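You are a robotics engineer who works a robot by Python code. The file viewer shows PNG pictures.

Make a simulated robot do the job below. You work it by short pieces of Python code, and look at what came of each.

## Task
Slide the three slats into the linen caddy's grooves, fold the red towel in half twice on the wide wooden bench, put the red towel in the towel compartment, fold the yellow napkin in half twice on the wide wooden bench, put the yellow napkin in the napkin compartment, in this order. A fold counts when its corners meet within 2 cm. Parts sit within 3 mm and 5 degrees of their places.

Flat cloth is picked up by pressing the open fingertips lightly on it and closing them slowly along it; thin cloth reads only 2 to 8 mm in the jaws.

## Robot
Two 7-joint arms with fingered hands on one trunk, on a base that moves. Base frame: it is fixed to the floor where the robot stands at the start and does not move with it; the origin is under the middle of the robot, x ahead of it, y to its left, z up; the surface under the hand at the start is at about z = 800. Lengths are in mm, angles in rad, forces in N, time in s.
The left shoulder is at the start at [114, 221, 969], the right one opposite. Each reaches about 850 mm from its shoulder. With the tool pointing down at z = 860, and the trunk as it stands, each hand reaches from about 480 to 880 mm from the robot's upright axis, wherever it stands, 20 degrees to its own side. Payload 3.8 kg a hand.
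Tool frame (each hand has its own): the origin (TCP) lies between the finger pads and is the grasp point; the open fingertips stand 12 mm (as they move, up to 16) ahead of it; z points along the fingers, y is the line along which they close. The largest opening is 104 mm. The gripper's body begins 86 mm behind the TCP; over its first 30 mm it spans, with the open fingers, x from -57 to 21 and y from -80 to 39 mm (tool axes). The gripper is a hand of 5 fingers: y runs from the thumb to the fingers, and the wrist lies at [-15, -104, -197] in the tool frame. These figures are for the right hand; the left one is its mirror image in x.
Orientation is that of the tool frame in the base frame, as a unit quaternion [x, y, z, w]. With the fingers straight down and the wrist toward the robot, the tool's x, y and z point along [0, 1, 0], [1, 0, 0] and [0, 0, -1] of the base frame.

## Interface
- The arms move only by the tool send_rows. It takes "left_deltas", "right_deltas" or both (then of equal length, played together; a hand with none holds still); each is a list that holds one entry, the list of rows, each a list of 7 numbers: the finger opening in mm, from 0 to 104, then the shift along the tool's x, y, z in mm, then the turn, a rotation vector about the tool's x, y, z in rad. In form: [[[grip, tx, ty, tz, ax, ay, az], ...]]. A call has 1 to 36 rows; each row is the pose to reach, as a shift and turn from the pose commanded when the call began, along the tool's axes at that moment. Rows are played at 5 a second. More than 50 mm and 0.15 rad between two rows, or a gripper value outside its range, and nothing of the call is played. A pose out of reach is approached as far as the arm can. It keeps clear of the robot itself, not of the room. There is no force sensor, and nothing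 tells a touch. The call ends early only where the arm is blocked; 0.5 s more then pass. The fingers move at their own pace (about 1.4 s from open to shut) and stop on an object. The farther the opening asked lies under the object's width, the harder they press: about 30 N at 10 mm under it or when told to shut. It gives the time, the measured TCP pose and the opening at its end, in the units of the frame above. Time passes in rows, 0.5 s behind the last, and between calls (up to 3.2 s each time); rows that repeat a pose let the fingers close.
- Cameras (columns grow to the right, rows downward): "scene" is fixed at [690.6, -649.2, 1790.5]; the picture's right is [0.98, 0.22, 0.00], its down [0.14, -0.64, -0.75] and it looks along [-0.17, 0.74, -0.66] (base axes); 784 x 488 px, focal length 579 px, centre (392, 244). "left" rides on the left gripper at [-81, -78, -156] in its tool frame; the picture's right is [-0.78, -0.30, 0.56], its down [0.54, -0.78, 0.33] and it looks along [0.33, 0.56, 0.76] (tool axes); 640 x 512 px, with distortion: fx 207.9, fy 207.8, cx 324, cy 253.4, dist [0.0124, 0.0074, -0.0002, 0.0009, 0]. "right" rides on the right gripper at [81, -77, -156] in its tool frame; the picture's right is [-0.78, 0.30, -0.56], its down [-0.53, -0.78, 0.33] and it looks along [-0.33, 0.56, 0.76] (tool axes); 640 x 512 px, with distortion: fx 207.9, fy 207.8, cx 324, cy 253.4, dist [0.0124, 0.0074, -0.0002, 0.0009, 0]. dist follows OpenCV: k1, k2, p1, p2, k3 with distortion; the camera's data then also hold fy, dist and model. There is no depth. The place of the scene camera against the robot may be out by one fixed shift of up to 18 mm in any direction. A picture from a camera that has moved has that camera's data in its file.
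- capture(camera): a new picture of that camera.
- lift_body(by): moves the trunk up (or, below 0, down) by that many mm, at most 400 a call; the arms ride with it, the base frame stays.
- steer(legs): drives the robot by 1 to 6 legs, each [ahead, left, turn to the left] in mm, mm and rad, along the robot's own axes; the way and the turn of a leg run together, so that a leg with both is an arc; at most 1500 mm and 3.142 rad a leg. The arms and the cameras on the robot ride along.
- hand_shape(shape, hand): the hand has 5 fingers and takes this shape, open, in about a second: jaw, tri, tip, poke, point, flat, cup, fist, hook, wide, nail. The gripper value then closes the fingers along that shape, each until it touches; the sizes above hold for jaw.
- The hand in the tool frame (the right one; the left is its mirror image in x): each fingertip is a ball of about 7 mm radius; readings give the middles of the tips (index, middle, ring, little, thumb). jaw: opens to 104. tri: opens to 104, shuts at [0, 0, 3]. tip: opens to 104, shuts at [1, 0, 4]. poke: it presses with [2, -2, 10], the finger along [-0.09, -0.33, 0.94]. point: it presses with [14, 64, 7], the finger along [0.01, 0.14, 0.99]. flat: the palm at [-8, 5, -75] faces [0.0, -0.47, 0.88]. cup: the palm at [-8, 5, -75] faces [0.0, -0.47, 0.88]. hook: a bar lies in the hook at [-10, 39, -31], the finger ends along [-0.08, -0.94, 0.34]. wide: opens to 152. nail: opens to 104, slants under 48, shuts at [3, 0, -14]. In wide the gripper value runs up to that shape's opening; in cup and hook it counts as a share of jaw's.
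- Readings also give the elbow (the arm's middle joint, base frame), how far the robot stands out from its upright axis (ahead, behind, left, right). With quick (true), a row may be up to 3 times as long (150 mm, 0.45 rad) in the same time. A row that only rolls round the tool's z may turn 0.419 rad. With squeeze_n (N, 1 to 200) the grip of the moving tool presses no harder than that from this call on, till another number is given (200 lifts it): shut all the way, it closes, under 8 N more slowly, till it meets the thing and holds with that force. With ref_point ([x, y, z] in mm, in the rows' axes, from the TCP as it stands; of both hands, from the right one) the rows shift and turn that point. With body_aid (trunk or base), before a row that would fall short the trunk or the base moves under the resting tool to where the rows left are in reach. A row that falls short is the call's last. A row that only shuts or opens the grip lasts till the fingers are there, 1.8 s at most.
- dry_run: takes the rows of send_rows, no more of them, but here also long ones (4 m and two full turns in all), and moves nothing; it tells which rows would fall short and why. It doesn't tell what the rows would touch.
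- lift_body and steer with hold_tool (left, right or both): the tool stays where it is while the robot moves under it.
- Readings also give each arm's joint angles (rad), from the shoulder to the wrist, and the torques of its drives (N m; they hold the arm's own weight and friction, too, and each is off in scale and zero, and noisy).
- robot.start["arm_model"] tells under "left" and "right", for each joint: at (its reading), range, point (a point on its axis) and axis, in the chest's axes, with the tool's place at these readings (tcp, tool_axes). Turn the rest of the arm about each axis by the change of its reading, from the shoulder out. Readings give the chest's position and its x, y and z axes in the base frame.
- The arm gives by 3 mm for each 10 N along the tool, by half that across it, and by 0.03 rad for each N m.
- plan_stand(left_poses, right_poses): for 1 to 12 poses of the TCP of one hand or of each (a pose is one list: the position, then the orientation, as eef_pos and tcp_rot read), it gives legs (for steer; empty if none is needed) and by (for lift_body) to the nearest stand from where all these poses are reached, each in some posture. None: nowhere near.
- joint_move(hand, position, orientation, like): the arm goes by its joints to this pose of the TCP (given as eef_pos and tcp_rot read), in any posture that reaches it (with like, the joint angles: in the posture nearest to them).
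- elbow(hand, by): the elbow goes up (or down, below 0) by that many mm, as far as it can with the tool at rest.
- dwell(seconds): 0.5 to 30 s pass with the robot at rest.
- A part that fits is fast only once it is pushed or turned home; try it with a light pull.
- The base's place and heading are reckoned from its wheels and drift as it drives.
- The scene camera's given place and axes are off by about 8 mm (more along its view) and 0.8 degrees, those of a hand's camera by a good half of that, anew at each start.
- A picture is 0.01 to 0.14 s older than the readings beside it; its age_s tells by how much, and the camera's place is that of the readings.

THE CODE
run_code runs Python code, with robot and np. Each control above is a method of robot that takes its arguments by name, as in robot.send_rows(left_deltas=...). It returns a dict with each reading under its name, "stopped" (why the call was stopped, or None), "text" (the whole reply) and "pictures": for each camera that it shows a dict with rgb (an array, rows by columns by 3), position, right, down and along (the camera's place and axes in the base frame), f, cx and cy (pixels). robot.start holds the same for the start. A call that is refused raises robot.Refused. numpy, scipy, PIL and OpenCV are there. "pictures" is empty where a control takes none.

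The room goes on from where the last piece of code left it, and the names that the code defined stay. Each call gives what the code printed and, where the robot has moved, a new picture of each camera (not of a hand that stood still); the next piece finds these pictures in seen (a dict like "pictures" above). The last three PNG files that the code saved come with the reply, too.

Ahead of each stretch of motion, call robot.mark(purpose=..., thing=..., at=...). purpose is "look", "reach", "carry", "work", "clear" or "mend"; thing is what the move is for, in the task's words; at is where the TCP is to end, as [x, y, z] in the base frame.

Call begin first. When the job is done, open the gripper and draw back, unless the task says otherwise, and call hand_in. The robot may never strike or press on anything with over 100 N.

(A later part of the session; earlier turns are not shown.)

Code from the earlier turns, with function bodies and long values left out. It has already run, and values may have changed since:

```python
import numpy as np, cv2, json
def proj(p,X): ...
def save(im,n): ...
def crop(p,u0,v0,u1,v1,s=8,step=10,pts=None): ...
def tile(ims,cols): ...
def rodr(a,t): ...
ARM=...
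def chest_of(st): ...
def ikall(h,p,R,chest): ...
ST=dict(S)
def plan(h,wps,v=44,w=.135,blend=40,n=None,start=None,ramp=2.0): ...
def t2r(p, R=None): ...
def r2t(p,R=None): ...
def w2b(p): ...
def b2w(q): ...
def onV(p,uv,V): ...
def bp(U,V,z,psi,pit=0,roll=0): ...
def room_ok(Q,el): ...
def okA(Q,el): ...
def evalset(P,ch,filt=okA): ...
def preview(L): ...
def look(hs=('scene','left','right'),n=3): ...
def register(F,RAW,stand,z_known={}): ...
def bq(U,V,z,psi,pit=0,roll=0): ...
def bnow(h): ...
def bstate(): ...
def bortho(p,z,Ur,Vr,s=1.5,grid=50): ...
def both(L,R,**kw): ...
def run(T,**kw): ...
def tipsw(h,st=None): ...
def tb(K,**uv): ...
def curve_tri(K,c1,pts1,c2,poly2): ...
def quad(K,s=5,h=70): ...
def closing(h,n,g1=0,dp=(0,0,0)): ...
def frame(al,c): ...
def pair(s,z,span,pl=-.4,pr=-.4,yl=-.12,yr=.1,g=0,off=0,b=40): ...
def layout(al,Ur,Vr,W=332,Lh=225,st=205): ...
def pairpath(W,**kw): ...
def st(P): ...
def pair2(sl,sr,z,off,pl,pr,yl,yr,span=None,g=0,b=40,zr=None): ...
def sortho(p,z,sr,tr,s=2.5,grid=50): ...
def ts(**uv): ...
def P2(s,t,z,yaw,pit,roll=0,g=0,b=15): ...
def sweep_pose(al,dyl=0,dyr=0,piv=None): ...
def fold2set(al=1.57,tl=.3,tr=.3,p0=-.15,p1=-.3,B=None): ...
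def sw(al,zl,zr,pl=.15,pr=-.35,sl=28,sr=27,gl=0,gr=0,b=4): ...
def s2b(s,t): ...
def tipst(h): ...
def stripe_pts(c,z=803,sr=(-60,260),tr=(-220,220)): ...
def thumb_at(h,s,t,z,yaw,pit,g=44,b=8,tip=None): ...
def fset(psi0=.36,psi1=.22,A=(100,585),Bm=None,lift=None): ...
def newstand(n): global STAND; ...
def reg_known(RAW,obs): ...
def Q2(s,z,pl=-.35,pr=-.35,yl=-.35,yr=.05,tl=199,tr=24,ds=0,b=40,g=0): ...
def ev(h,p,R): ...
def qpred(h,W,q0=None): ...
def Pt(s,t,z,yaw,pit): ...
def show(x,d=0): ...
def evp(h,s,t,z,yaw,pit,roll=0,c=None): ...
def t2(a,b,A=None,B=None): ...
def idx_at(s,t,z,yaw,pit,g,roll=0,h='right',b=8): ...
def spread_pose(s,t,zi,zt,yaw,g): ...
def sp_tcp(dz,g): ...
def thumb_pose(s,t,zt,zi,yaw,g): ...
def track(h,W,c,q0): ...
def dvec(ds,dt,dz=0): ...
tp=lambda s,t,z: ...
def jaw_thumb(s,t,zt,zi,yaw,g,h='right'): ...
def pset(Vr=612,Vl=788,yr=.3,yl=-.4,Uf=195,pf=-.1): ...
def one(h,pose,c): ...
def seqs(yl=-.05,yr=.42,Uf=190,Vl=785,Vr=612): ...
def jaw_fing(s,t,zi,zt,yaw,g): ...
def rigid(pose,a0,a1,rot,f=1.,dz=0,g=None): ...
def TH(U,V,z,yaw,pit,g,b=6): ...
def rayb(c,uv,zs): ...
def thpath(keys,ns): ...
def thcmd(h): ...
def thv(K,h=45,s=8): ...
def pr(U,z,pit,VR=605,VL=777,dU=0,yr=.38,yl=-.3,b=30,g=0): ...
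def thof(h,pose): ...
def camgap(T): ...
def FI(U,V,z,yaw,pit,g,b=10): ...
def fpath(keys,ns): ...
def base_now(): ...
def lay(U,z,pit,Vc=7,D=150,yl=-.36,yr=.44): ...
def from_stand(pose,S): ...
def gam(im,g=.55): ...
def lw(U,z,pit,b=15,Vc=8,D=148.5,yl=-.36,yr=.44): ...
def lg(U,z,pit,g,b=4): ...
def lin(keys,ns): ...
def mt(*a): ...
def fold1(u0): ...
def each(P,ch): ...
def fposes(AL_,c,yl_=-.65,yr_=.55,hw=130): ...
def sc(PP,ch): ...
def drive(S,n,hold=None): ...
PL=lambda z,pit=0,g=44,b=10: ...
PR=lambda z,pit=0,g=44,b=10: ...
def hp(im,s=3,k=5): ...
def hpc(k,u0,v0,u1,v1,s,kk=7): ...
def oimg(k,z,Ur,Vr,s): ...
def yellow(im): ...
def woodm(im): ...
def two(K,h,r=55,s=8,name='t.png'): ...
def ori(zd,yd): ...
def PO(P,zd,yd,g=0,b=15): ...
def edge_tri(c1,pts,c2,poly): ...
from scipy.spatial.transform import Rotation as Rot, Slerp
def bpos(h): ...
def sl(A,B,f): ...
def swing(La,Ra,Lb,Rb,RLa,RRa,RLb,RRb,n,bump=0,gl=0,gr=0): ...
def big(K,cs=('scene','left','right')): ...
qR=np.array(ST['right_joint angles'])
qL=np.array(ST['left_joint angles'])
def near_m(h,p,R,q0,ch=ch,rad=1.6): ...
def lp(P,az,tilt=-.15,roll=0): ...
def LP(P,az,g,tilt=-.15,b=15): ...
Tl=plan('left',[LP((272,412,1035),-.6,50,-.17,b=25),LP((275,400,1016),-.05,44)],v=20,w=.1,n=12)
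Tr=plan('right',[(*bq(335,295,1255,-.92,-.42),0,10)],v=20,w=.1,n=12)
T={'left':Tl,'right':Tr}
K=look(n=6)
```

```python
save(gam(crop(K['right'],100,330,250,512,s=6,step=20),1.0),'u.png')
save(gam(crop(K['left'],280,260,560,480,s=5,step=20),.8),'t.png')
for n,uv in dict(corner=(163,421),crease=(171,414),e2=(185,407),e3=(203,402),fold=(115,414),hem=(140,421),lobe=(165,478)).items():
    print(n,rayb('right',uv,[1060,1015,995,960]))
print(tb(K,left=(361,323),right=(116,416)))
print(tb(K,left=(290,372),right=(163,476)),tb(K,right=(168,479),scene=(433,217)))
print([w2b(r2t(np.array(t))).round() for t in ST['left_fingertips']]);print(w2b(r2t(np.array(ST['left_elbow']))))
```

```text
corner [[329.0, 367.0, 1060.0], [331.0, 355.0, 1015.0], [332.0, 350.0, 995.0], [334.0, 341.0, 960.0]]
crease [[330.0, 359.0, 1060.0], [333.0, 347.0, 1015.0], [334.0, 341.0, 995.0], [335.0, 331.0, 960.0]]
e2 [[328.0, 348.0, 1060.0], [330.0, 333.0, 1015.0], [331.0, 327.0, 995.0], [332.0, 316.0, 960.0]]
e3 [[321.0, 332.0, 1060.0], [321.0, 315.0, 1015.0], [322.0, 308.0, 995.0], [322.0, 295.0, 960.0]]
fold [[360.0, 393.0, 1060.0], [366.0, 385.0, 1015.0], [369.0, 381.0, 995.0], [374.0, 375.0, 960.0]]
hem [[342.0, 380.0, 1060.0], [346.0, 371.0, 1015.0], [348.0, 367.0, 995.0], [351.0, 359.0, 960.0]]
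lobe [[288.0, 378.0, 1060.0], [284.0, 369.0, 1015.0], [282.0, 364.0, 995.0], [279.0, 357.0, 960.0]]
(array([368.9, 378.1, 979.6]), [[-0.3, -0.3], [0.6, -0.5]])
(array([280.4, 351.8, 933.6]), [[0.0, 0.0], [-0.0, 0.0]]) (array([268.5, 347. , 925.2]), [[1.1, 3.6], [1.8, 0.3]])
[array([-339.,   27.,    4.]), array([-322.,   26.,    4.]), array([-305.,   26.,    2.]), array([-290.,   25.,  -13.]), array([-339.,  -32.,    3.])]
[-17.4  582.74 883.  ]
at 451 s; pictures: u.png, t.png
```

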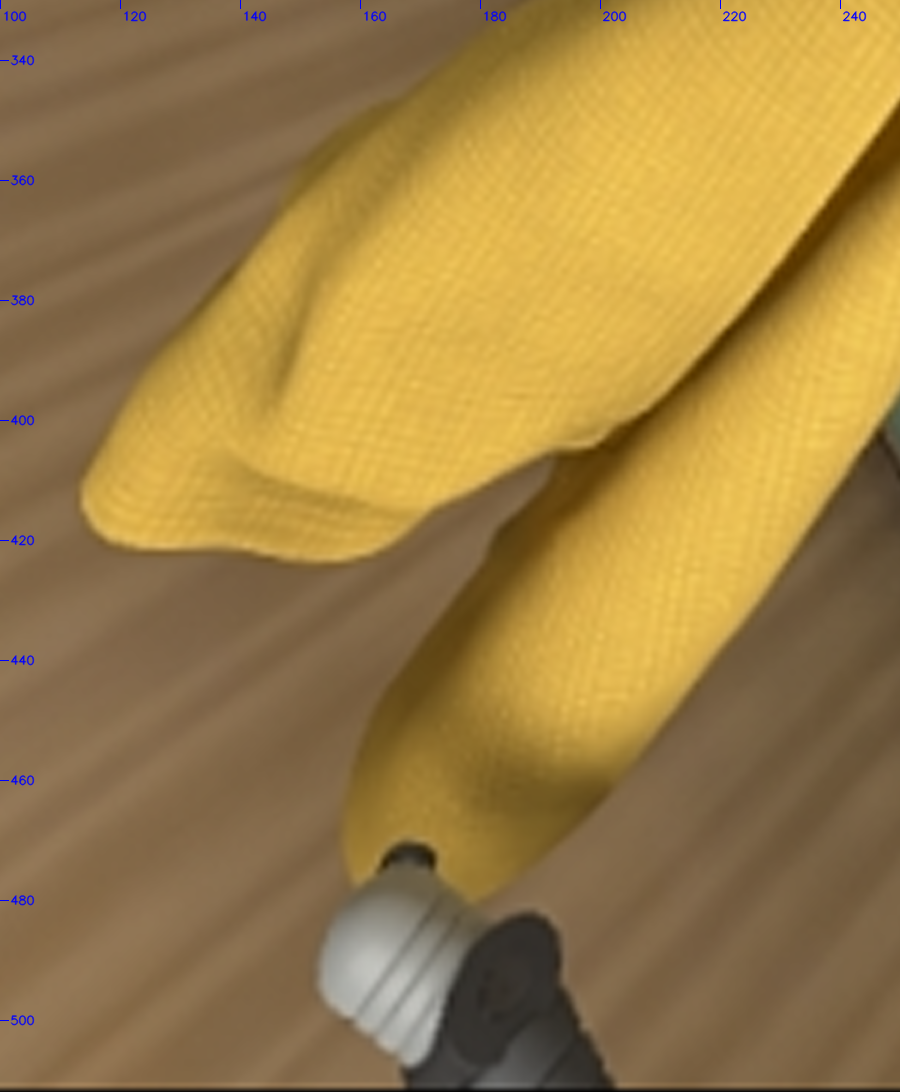

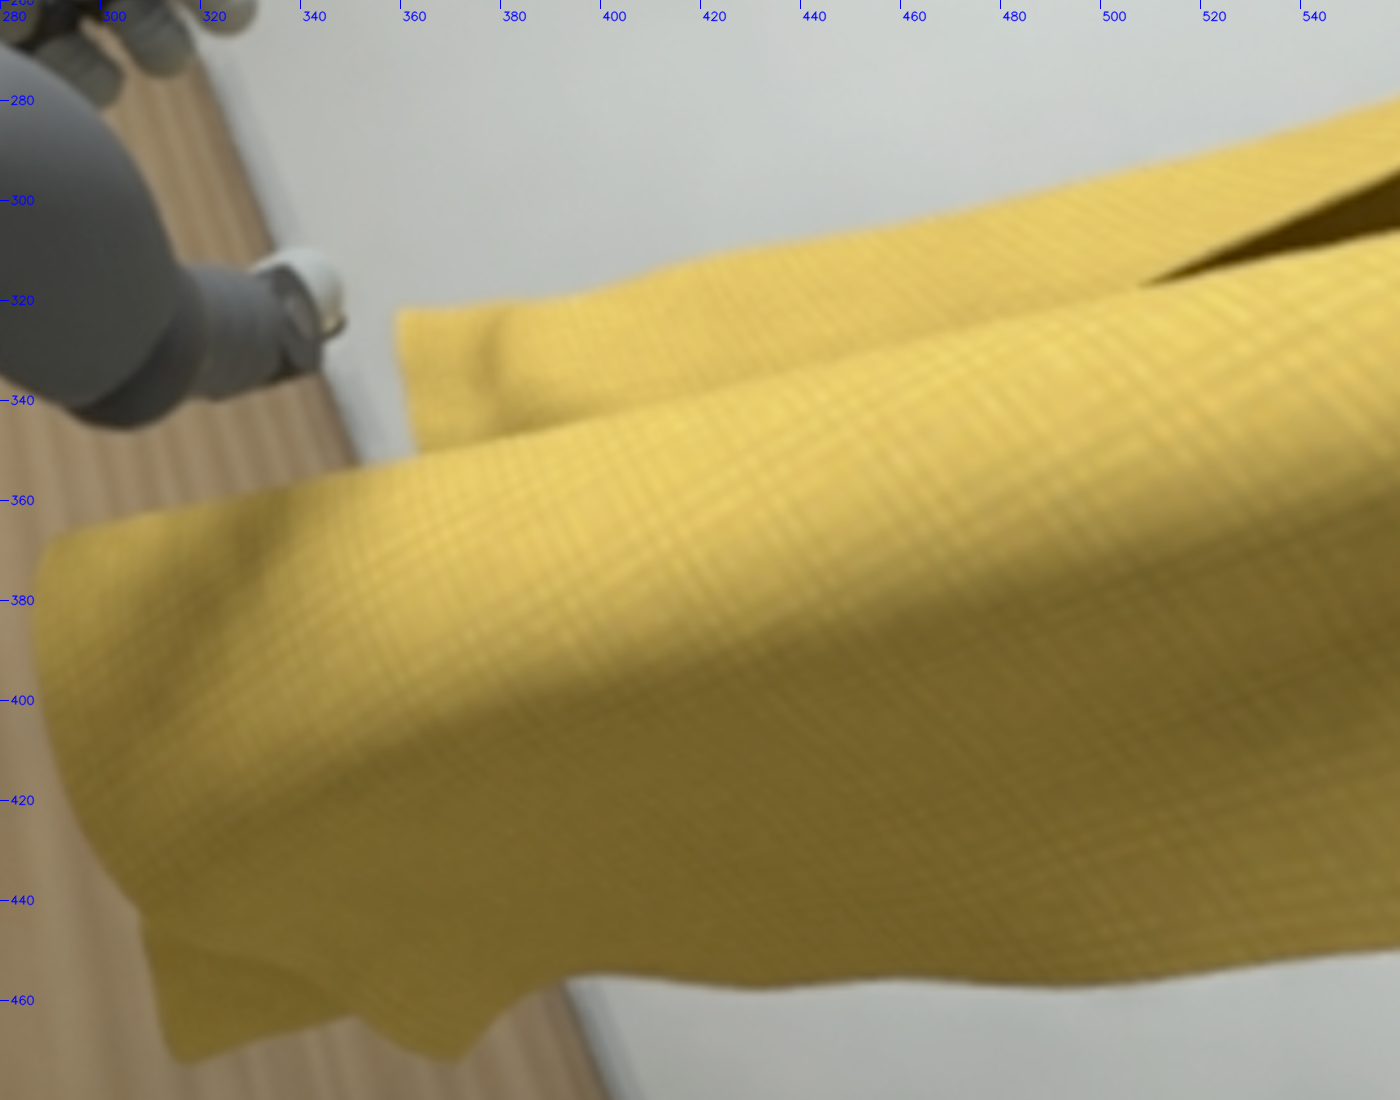

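```python
Tl=plan('left',[LP((298,366,1013),-.07,40,b=12),LP((316,358,1012),-.07,38)],v=11,w=.1,n=8)
for q in qpred('left',Tl[1::2]+[LP((346,358,1010),-.07,38)[:3]]): print(q)
robot.mark(purpose='reach',thing='yellow napkin',at=[float(x) for x in Tl[-1][0]])
print(run({'left':Tl}));print(w2b(r2t(np.array(ST['left_elbow']))))
```

```text
(array([ 0.72,  0.06, -0.96,  1.86, -1.07, -1.92,  2.54]), array([-15., 581., 889.]))
(array([ 0.73, -0.  , -0.94,  1.78, -1.08, -1.87,  2.55]), array([-17., 564., 891.]))
(array([ 0.78, -0.03, -0.95,  1.7 , -1.04, -1.86,  2.59]), array([ -6., 556., 901.]))
(array([ 0.78, -0.06, -0.92,  1.66, -1.06, -1.82,  2.6 ]), array([ -8., 547., 901.]))
(array([ 0.81, -0.08, -0.87,  1.56, -1.04, -1.75,  2.62]), array([ -1., 541., 909.]))
left pos [ 610.7  429.  1012.7] err [ 2.2 -0.6  0.7] rot err [0.002, -0.008, 0.003] grip 38.3 q [0.829, -0.024, -0.97, 1.648, -1.002, -1.868, 2.632] elbow [275.5, 589.9, 909.6]
chest [40.9, 405.0, 1134.4] bow 0.163 base [26.5, 401.4, -0.02] t 453.4
True
[  2.77 554.14 909.6 ]
at 453 s; pictures: scene, left
```

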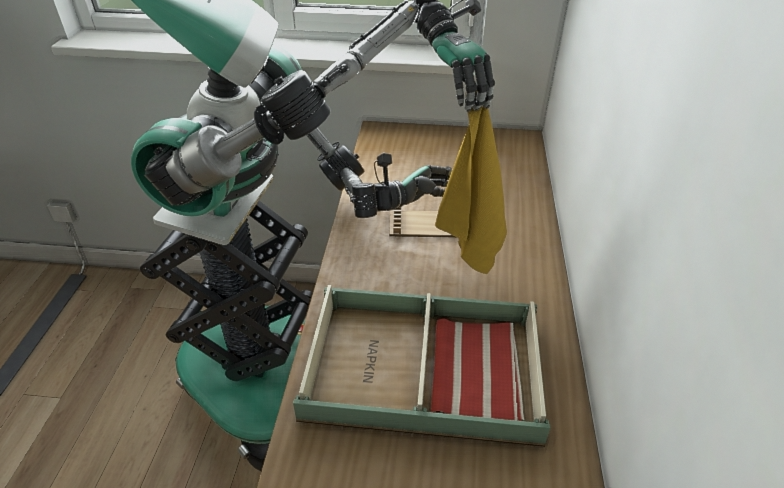

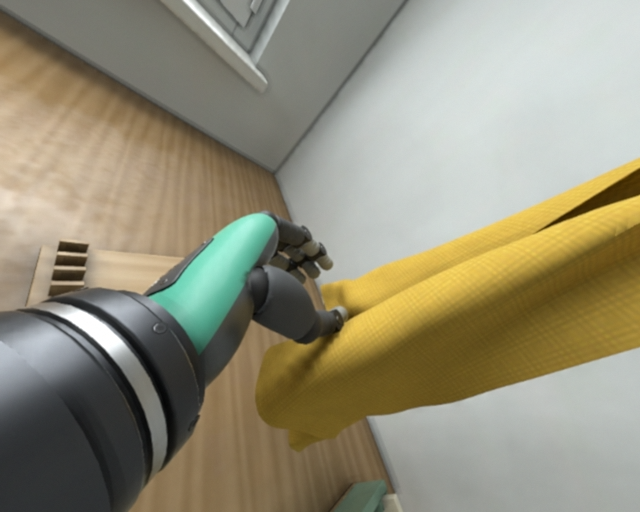

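```python
K=look(n=6)
save(gam(crop(K['right'],80,330,280,512,s=5,step=20),1.0),'u.png')
save(gam(crop(K['left'],270,220,520,440,s=5,step=20),.8),'t.png')
save(gam(crop(K['scene'],380,90,530,290,s=5,step=20),.6),'v.png')
print([w2b(t).round() for t in tipsw('left')])
```

```text
[array([ 325.,  383., 1018.]), array([ 323.,  382., 1002.]), array([315., 385., 985.]), array([301., 387., 971.]), array([ 320.,  330., 1012.])]
at 454 s; pictures: u.png, t.png, v.png
```

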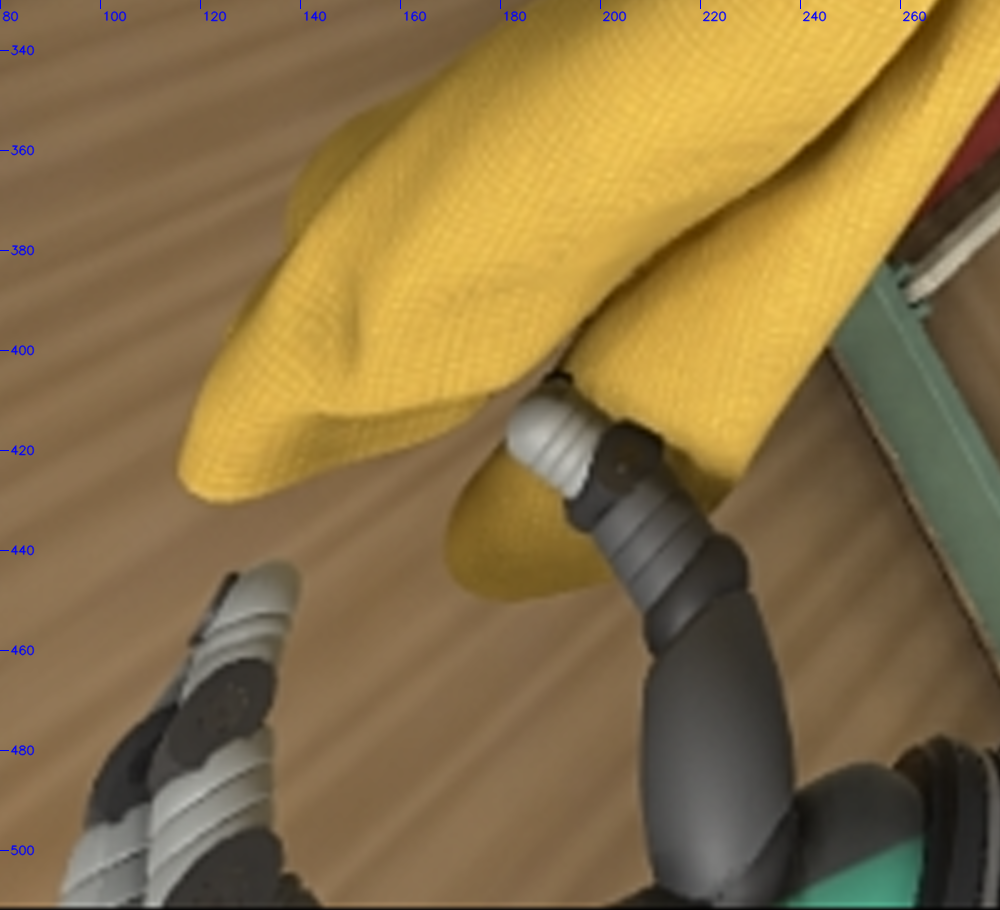

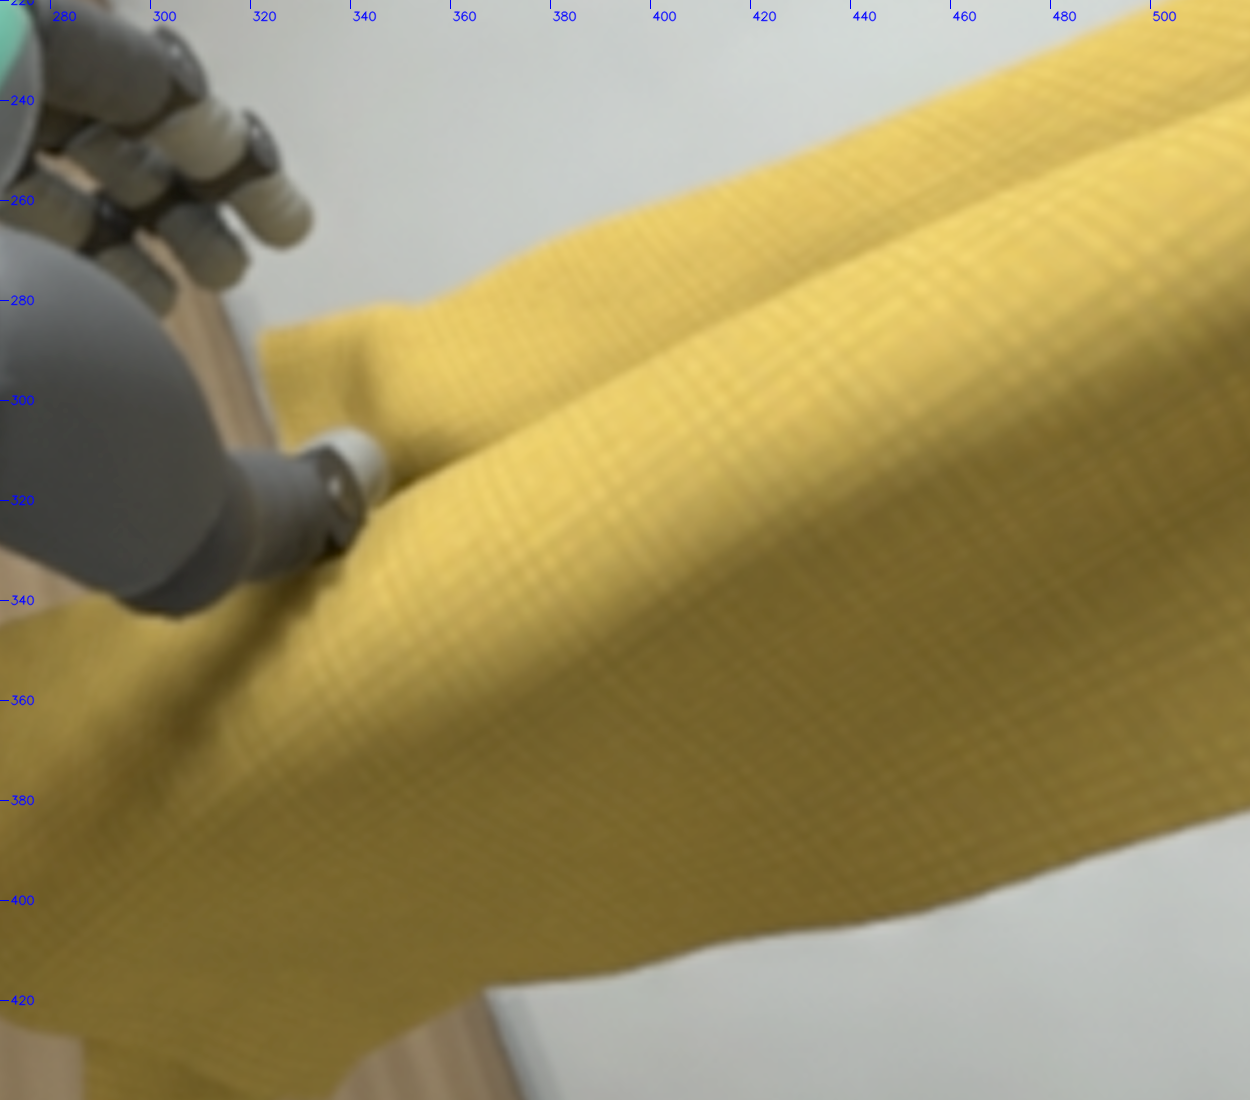

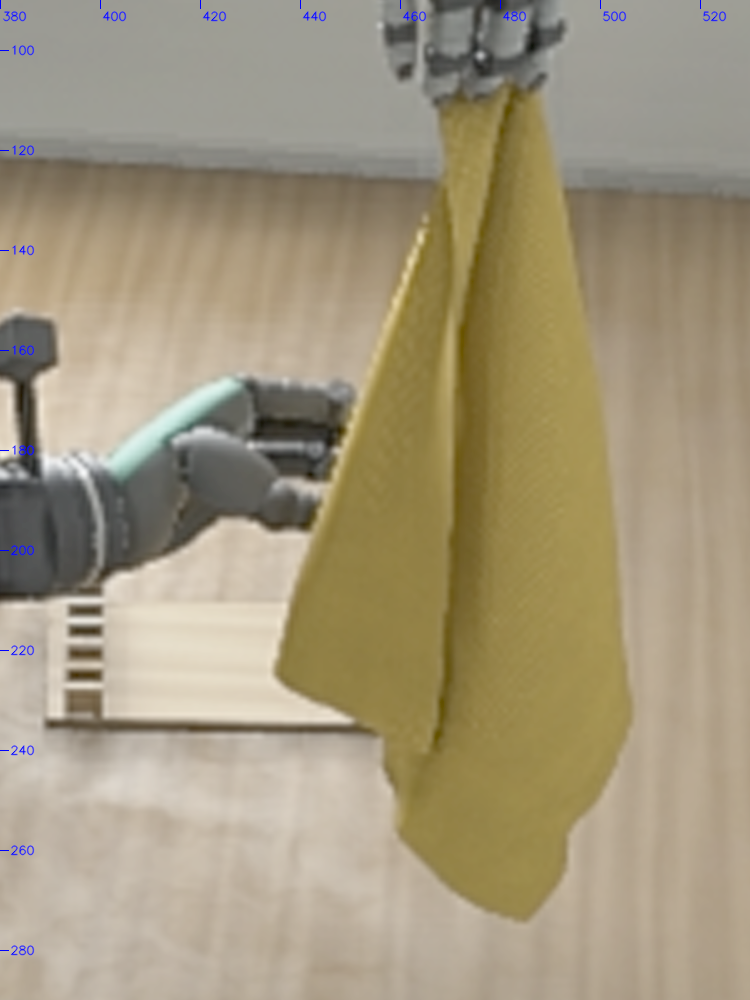

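```python
K=look(n=6)
save(gam(crop(K['right'],105,370,225,470,s=9,step=10),1.0),'u.png')
for n,uv in dict(corner=(168,417),crease=(180,408),e2=(190,398),fold=(116,425),hem=(145,423),thumb=(189,415),index=(133,449)).items():
    print(n,rayb('right',uv,[1040,1018,1012,990]))
print(proj(K['right'],np.array(tipsw('left'))).round(1))
print(tb(K,left=(322,287),right=(117,427)),tb(K,left=(341,296),right=(146,413)))
```

```text
corner [[331.0, 357.0, 1040.0], [332.0, 351.0, 1018.0], [332.0, 349.0, 1012.0], [333.0, 343.0, 990.0]]
crease [[331.0, 345.0, 1040.0], [332.0, 339.0, 1018.0], [332.0, 337.0, 1012.0], [334.0, 330.0, 990.0]]
e2 [[334.0, 334.0, 1040.0], [335.0, 326.0, 1018.0], [335.0, 324.0, 1012.0], [337.0, 317.0, 990.0]]
fold [[353.0, 391.0, 1040.0], [356.0, 387.0, 1018.0], [356.0, 386.0, 1012.0], [359.0, 382.0, 990.0]]
hem [[339.0, 374.0, 1040.0], [341.0, 369.0, 1018.0], [341.0, 367.0, 1012.0], [343.0, 363.0, 990.0]]
thumb [[319.0, 341.0, 1040.0], [319.0, 334.0, 1018.0], [319.0, 332.0, 1012.0], [320.0, 325.0, 990.0]]
index [[326.0, 386.0, 1040.0], [326.0, 382.0, 1018.0], [327.0, 381.0, 1012.0], [327.0, 377.0, 990.0]]
[[132.7 451.3]
 [130.3 456.3]
 [125.5 469.2]
 [123.6 488.4]
 [190.7 413.3]]
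(array([358. , 379.9, 977.5]), [[-0.2, -0.2], [0.3, -0.3]]) (array([352.7, 358.1, 998.6]), [[-2.3, -2.0], [2.7, -3.3]])
at 454 s; pictures: u.png
```

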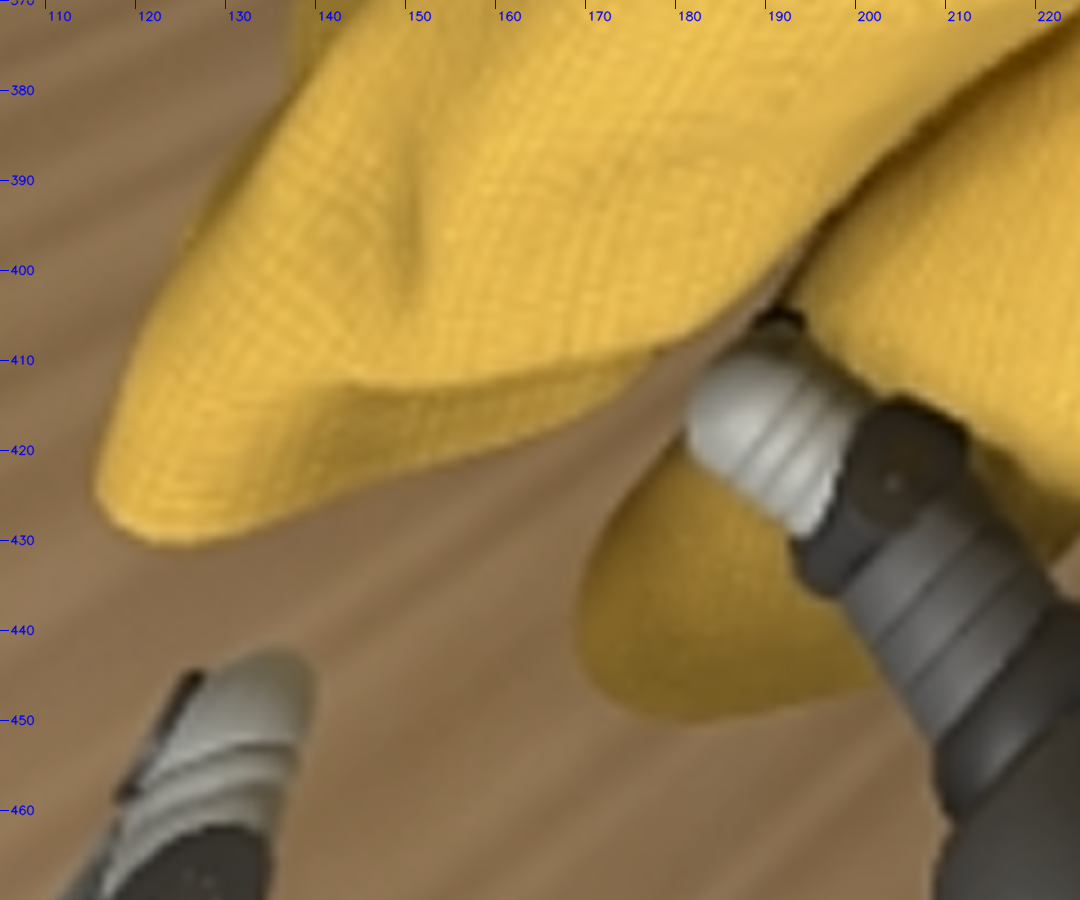

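```python
Tl=plan('left',[LP((320,357,1006),-.07,48,b=4),LP((343,355,1005),-.07,48)],v=6,w=.1,n=7,ramp=1.5)
print(run({'left':Tl}));print(w2b(r2t(np.array(ST['left_elbow']))))
```

```text
left pos [ 637.7  429.  1006.4] err [ 2.1 -0.6  1.4] rot err [0.001, -0.008, 0.002] grip 47.6 q [0.883, -0.024, -0.965, 1.543, -0.941, -1.824, 2.693] elbow [289.1, 592.6, 920.5]
chest [41.0, 405.1, 1134.6] bow 0.163 base [26.5, 401.4, -0.02] t 456.2
True
[ 16.58 555.32 920.5 ]
at 456 s; pictures: scene, left
```

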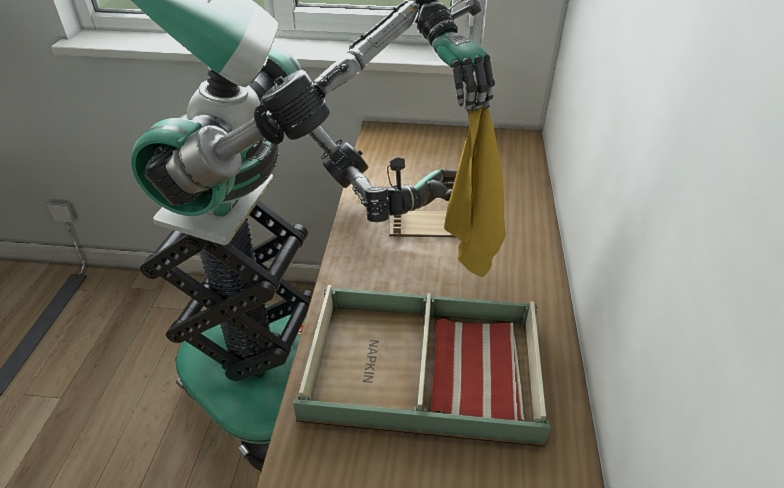

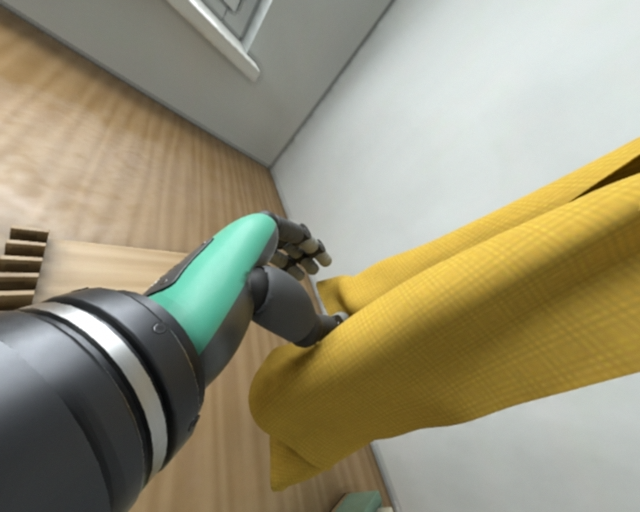

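```python
K=look(n=6)
save(gam(crop(K['right'],95,345,245,480,s=7,step=10),1.0),'u.png')
save(gam(crop(K['left'],270,220,430,370,s=6,step=20),.8),'t.png')
print([w2b(t).round() for t in tipsw('left')]);print(proj(K['right'],np.array(tipsw('left'))).round(1))
```

```text
[array([ 352.,  385., 1012.]), array([349., 385., 995.]), array([343., 386., 978.]), array([329., 388., 966.]), array([ 346.,  323., 1006.])]
[[118.7 428. ]
 [115.8 435. ]
 [113.2 445.2]
 [113.1 462.7]
 [186.2 391.3]]
at 457 s; pictures: u.png, t.png
```

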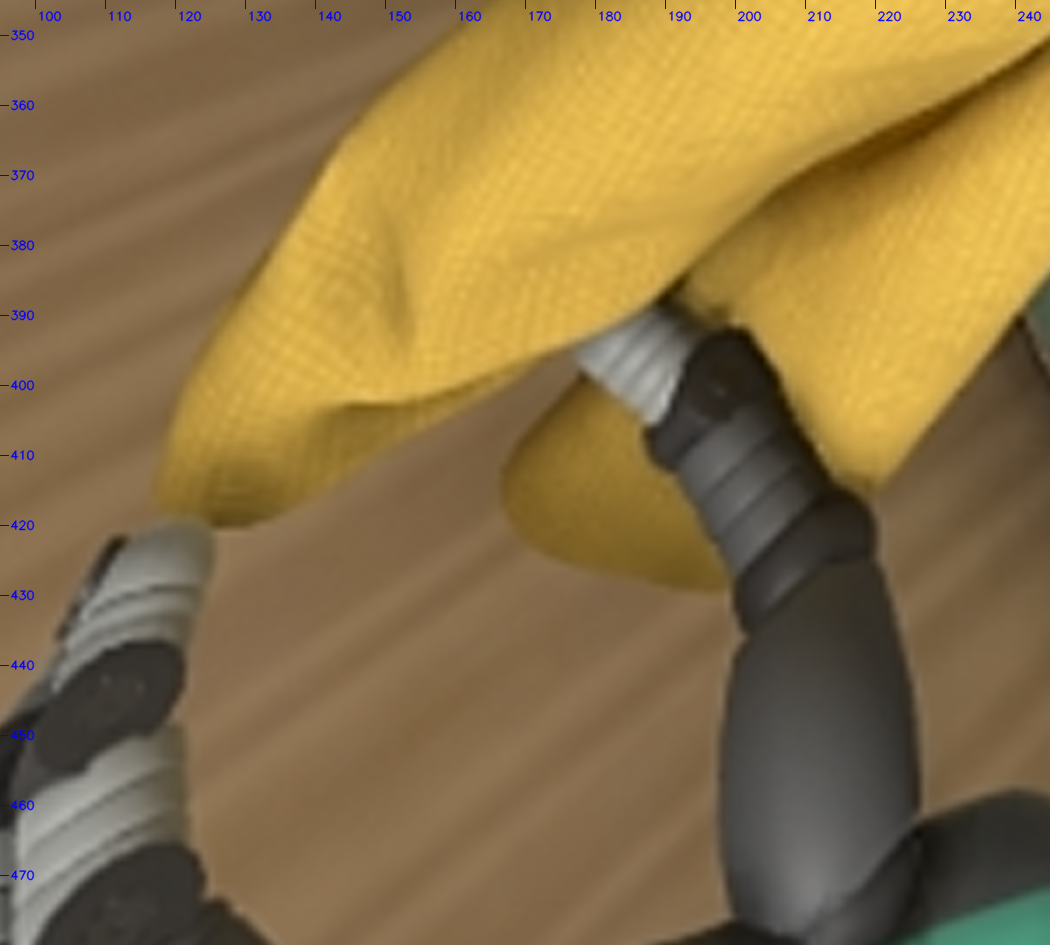

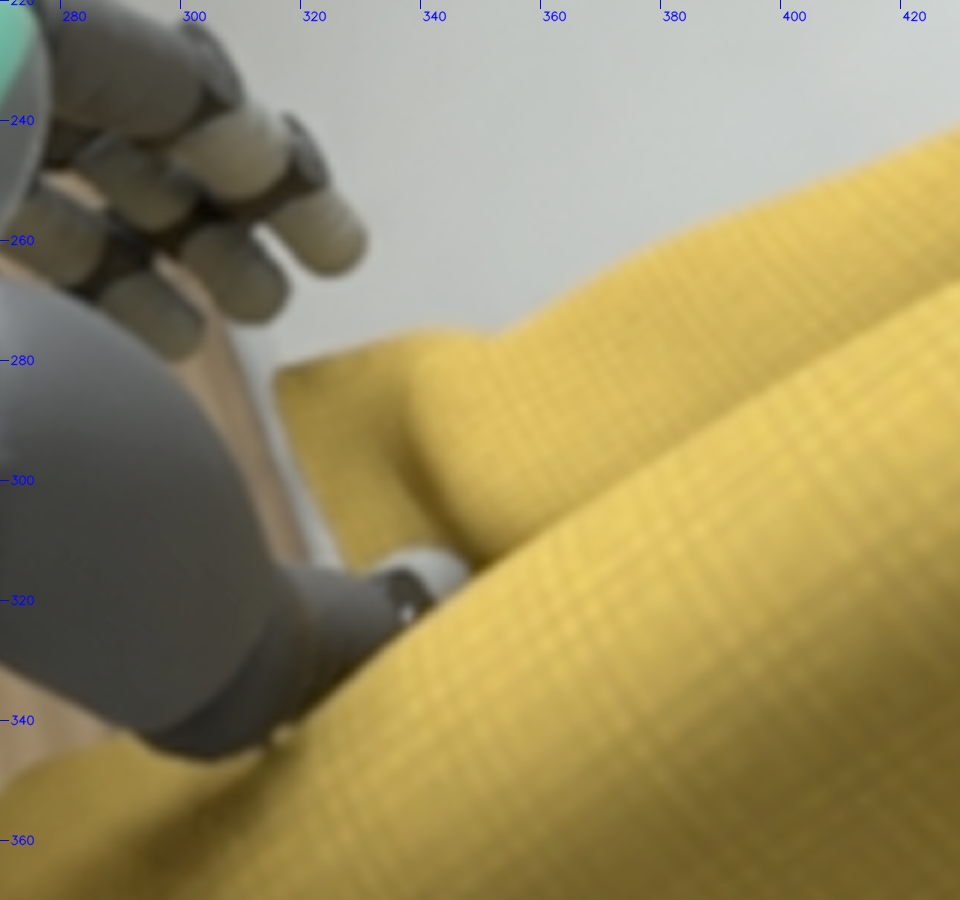

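```python
K=look(n=10)
edge_tri('left',[(316,283),(319,292),(322,300),(325,307),(328,314)],'right',[(117,412),(121,419),(130,420),(140,415),(150,408),(163,401),(175,394)])
print('crease')
edge_tri('left',[(338,292),(341,301),(346,308),(350,312)],'right',[(143,403),(152,403),(162,400),(172,395),(180,392),(188,387)])
print(proj(K['left'],np.array(tipsw('left'))).round(1))
save(tile([hpc(K['left'],305,270,375,340,12),hpc(K['right'],140,360,210,430,12)],2),'t.png')
```

```text
(316, 283) [119.9 417.1] (array([365.4, 376.2, 978.9]), [[-0.0, -0.0], [0.0, -0.0]])
(319, 292) [143.6 412.5] (array([354.4, 359.9, 986.6]), [[-0.0, -0.0], [0.0, -0.0]])
(322, 300) [152.9 406.5] (array([354.4, 351. , 986.6]), [[-0.0, -0.0], [0.0, -0.0]])
(325, 307) [161.5 401.8] (array([353.4, 342.9, 987.9]), [[0.0, 0.0], [-0.0, 0.0]])
(328, 314) [168.9 397.6] (array([352.7, 335.3, 988.8]), [[0.0, 0.0], [-0.0, 0.0]])
crease
(338, 292) [161.5 400.2] (array([ 353. ,  347.7, 1008.1]), [[-0.0, -0.0], [0.0, -0.0]])
(341, 301) [171.  395.5] (array([ 351.5,  338.5, 1008.2]), [[-0.0, -0.0], [0.0, -0.0]])
(346, 308) [180.7 391.6] (array([ 348.7,  329.8, 1011.9]), [[0.0, 0.0], [-0.0, 0.0]])
(350, 312) [185.4 388.6] (array([ 348.4,  325.1, 1014.1]), [[-0.0, -0.0], [0.0, -0.0]])
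[[326.1 257.5]
 [313.4 265.5]
 [298.3 273.1]
 [280.1 276.2]
 [342.  319.4]]
at 457 s; pictures: t.png
```

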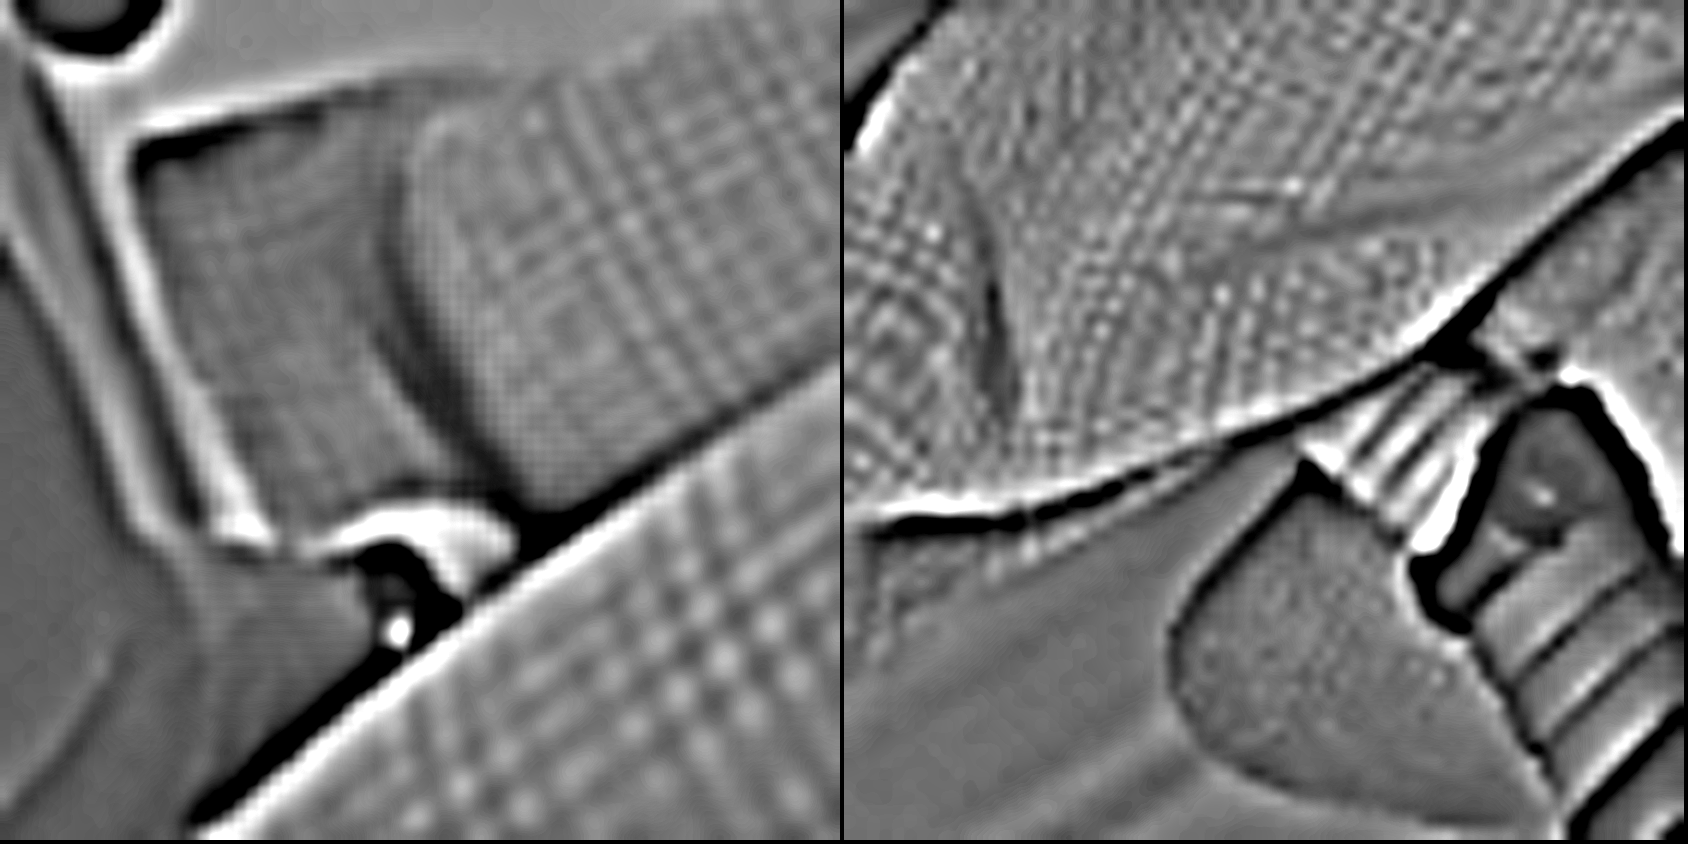

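```python
robot.mark(purpose='mend',thing='yellow napkin',at=[float(x) for x in LP((345,357,975),-.07,48)[0]])
Tl=plan('left',[LP((345,357,975),-.07,48)],v=8,w=.1,n=5,ramp=1.5)
print(run({'left':Tl}));print(w2b(r2t(np.array(ST['left_elbow']))))
```

```text
left pos [639.1 431.7 974.1] err [ 1.7 -0.1 -0.9] rot err [0.002, -0.008, 0.003] grip 47.6 q [0.838, -0.017, -0.977, 1.503, -0.956, -1.792, 2.759] elbow [280.0, 588.4, 910.5]
chest [41.0, 405.1, 1134.6] bow 0.163 base [26.5, 401.4, -0.02] t 458.7
True
[  7.07 552.15 910.5 ]
at 459 s; pictures: scene, left
```

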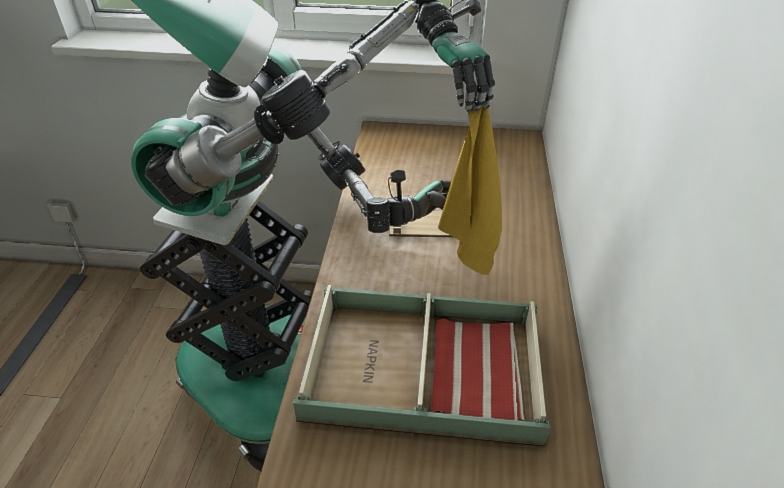

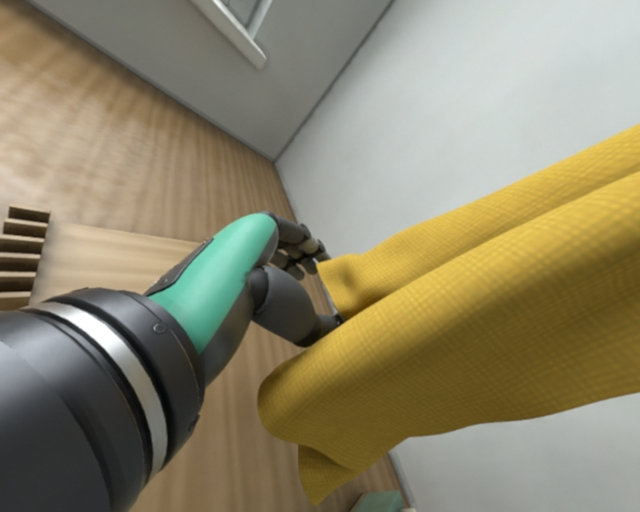

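```python
K=look(n=8)
def pair(K,r=(95,345,245,480),l=(270,220,430,370)):
    save(gam(crop(K['right'],*r,s=7,step=10),1.0),'u.png')
    save(gam(crop(K['left'],*l,s=6,step=20),.8),'t.png')
    print([w2b(t).round() for t in tipsw('left')]);print(proj(K['right'],np.array(tipsw('left'))).round(1).tolist())
pair(K)
```

```text
[array([354., 388., 979.]), array([351., 388., 963.]), array([345., 389., 946.]), array([331., 391., 934.]), array([347., 325., 973.])]
[[108.6, 436.4], [106.1, 442.9], [103.7, 452.5], [103.5, 469.3], [175.6, 399.1]]
at 460 s; pictures: u.png, t.png
```

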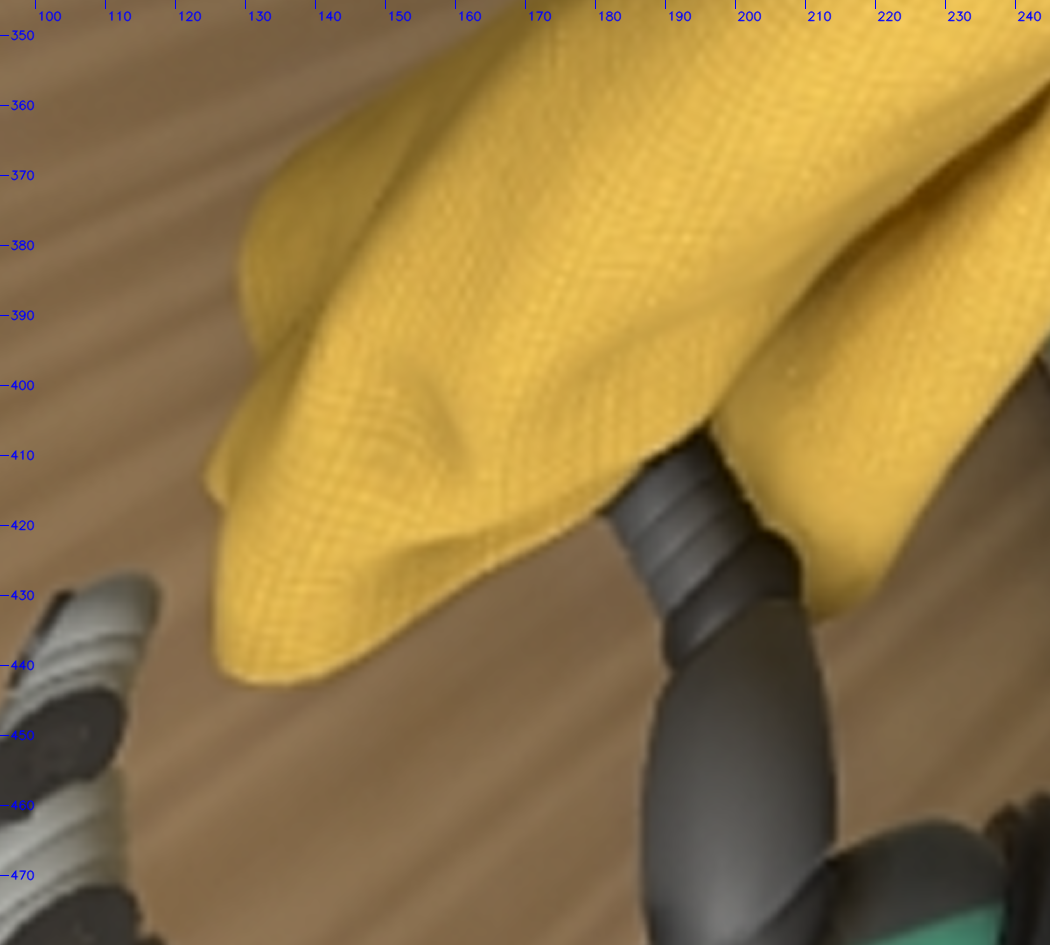

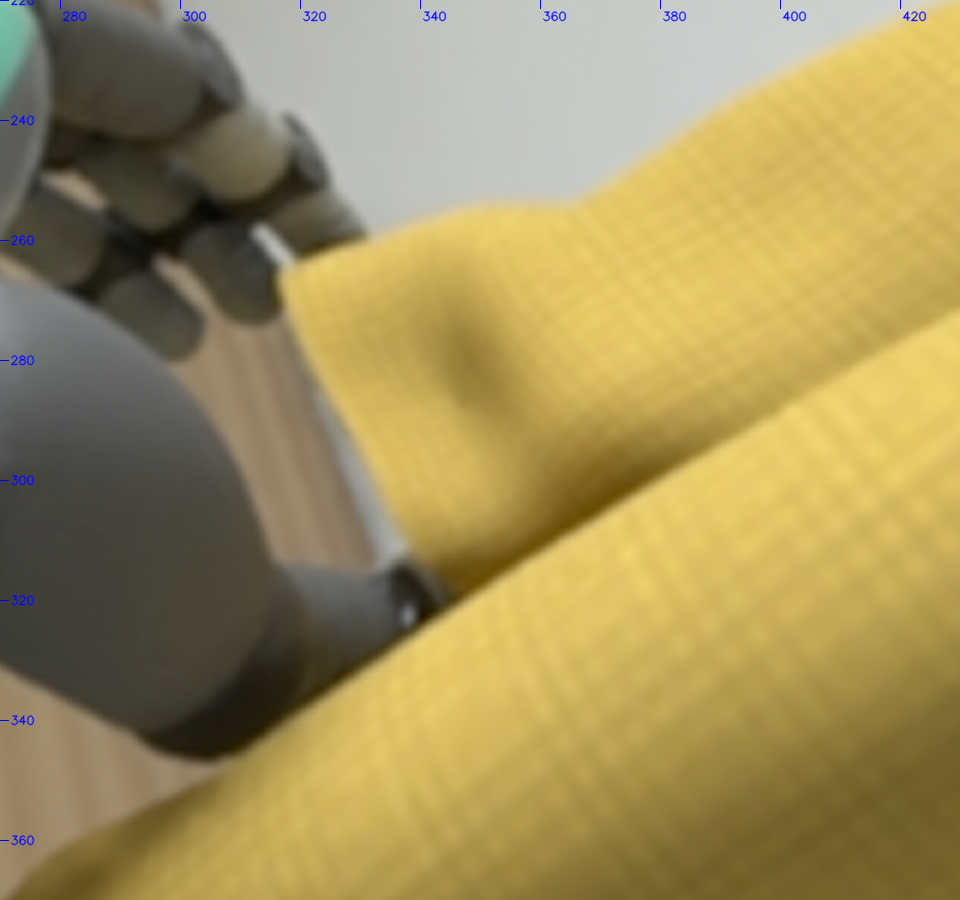

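```python
edge_tri('left',[(317,266),(322,280),(328,292),(334,304),(340,314),(345,321)],'right',[(126,437),(131,442),(142,441),(155,433),(168,425),(180,418),(187,411),(196,405)])
for n,uv in dict(c1=(181,418),c2=(187,411),c3=(196,405),e=(212,383),shaft=(190,415),j=(200,430)).items():
    print(n,rayb('right',uv,[1040,1012,990,975]))
save(tile([hpc(K['left'],310,260,390,340,10),hpc(K['right'],150,370,230,450,10)],2),'t.png')
```

```text
(317, 266) [132.9 441.8] (array([334. , 373.6, 980. ]), [[0.0, 0.0], [-0.0, 0.0]])
(322, 280) [156.8 431.9] (array([326.9, 355.2, 984.3]), [[-0.0, -0.0], [0.0, -0.0]])
(328, 292) [170.6 423.5] (array([325. , 342.4, 986.7]), [[-0.0, -0.0], [0.0, -0.0]])
(334, 304) [181.8 416.2] (array([323.8, 331. , 988.5]), [[0.0, 0.0], [-0.0, 0.0]])
(340, 314) [188.7 409.9] (array([325. , 322.6, 989.3]), [[-0.0, -0.0], [0.0, -0.0]])
(345, 321) [194.5 406. ] (array([324.5, 316.3, 991.3]), [[0.0, 0.0], [-0.0, 0.0]])
c1 [[322.0, 348.0, 1040.0], [322.0, 339.0, 1012.0], [323.0, 333.0, 990.0], [323.0, 328.0, 975.0]]
c2 [[324.0, 341.0, 1040.0], [325.0, 332.0, 1012.0], [325.0, 325.0, 990.0], [326.0, 320.0, 975.0]]
c3 [[323.0, 331.0, 1040.0], [324.0, 322.0, 1012.0], [324.0, 314.0, 990.0], [325.0, 309.0, 975.0]]
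e [[333.0, 307.0, 1040.0], [335.0, 295.0, 1012.0], [336.0, 286.0, 990.0], [337.0, 280.0, 975.0]]
shaft [[318.0, 340.0, 1040.0], [319.0, 331.0, 1012.0], [319.0, 324.0, 990.0], [319.0, 319.0, 975.0]]
j [[299.0, 337.0, 1040.0], [297.0, 328.0, 1012.0], [296.0, 321.0, 990.0], [295.0, 316.0, 975.0]]
at 460 s; pictures: t.png
```

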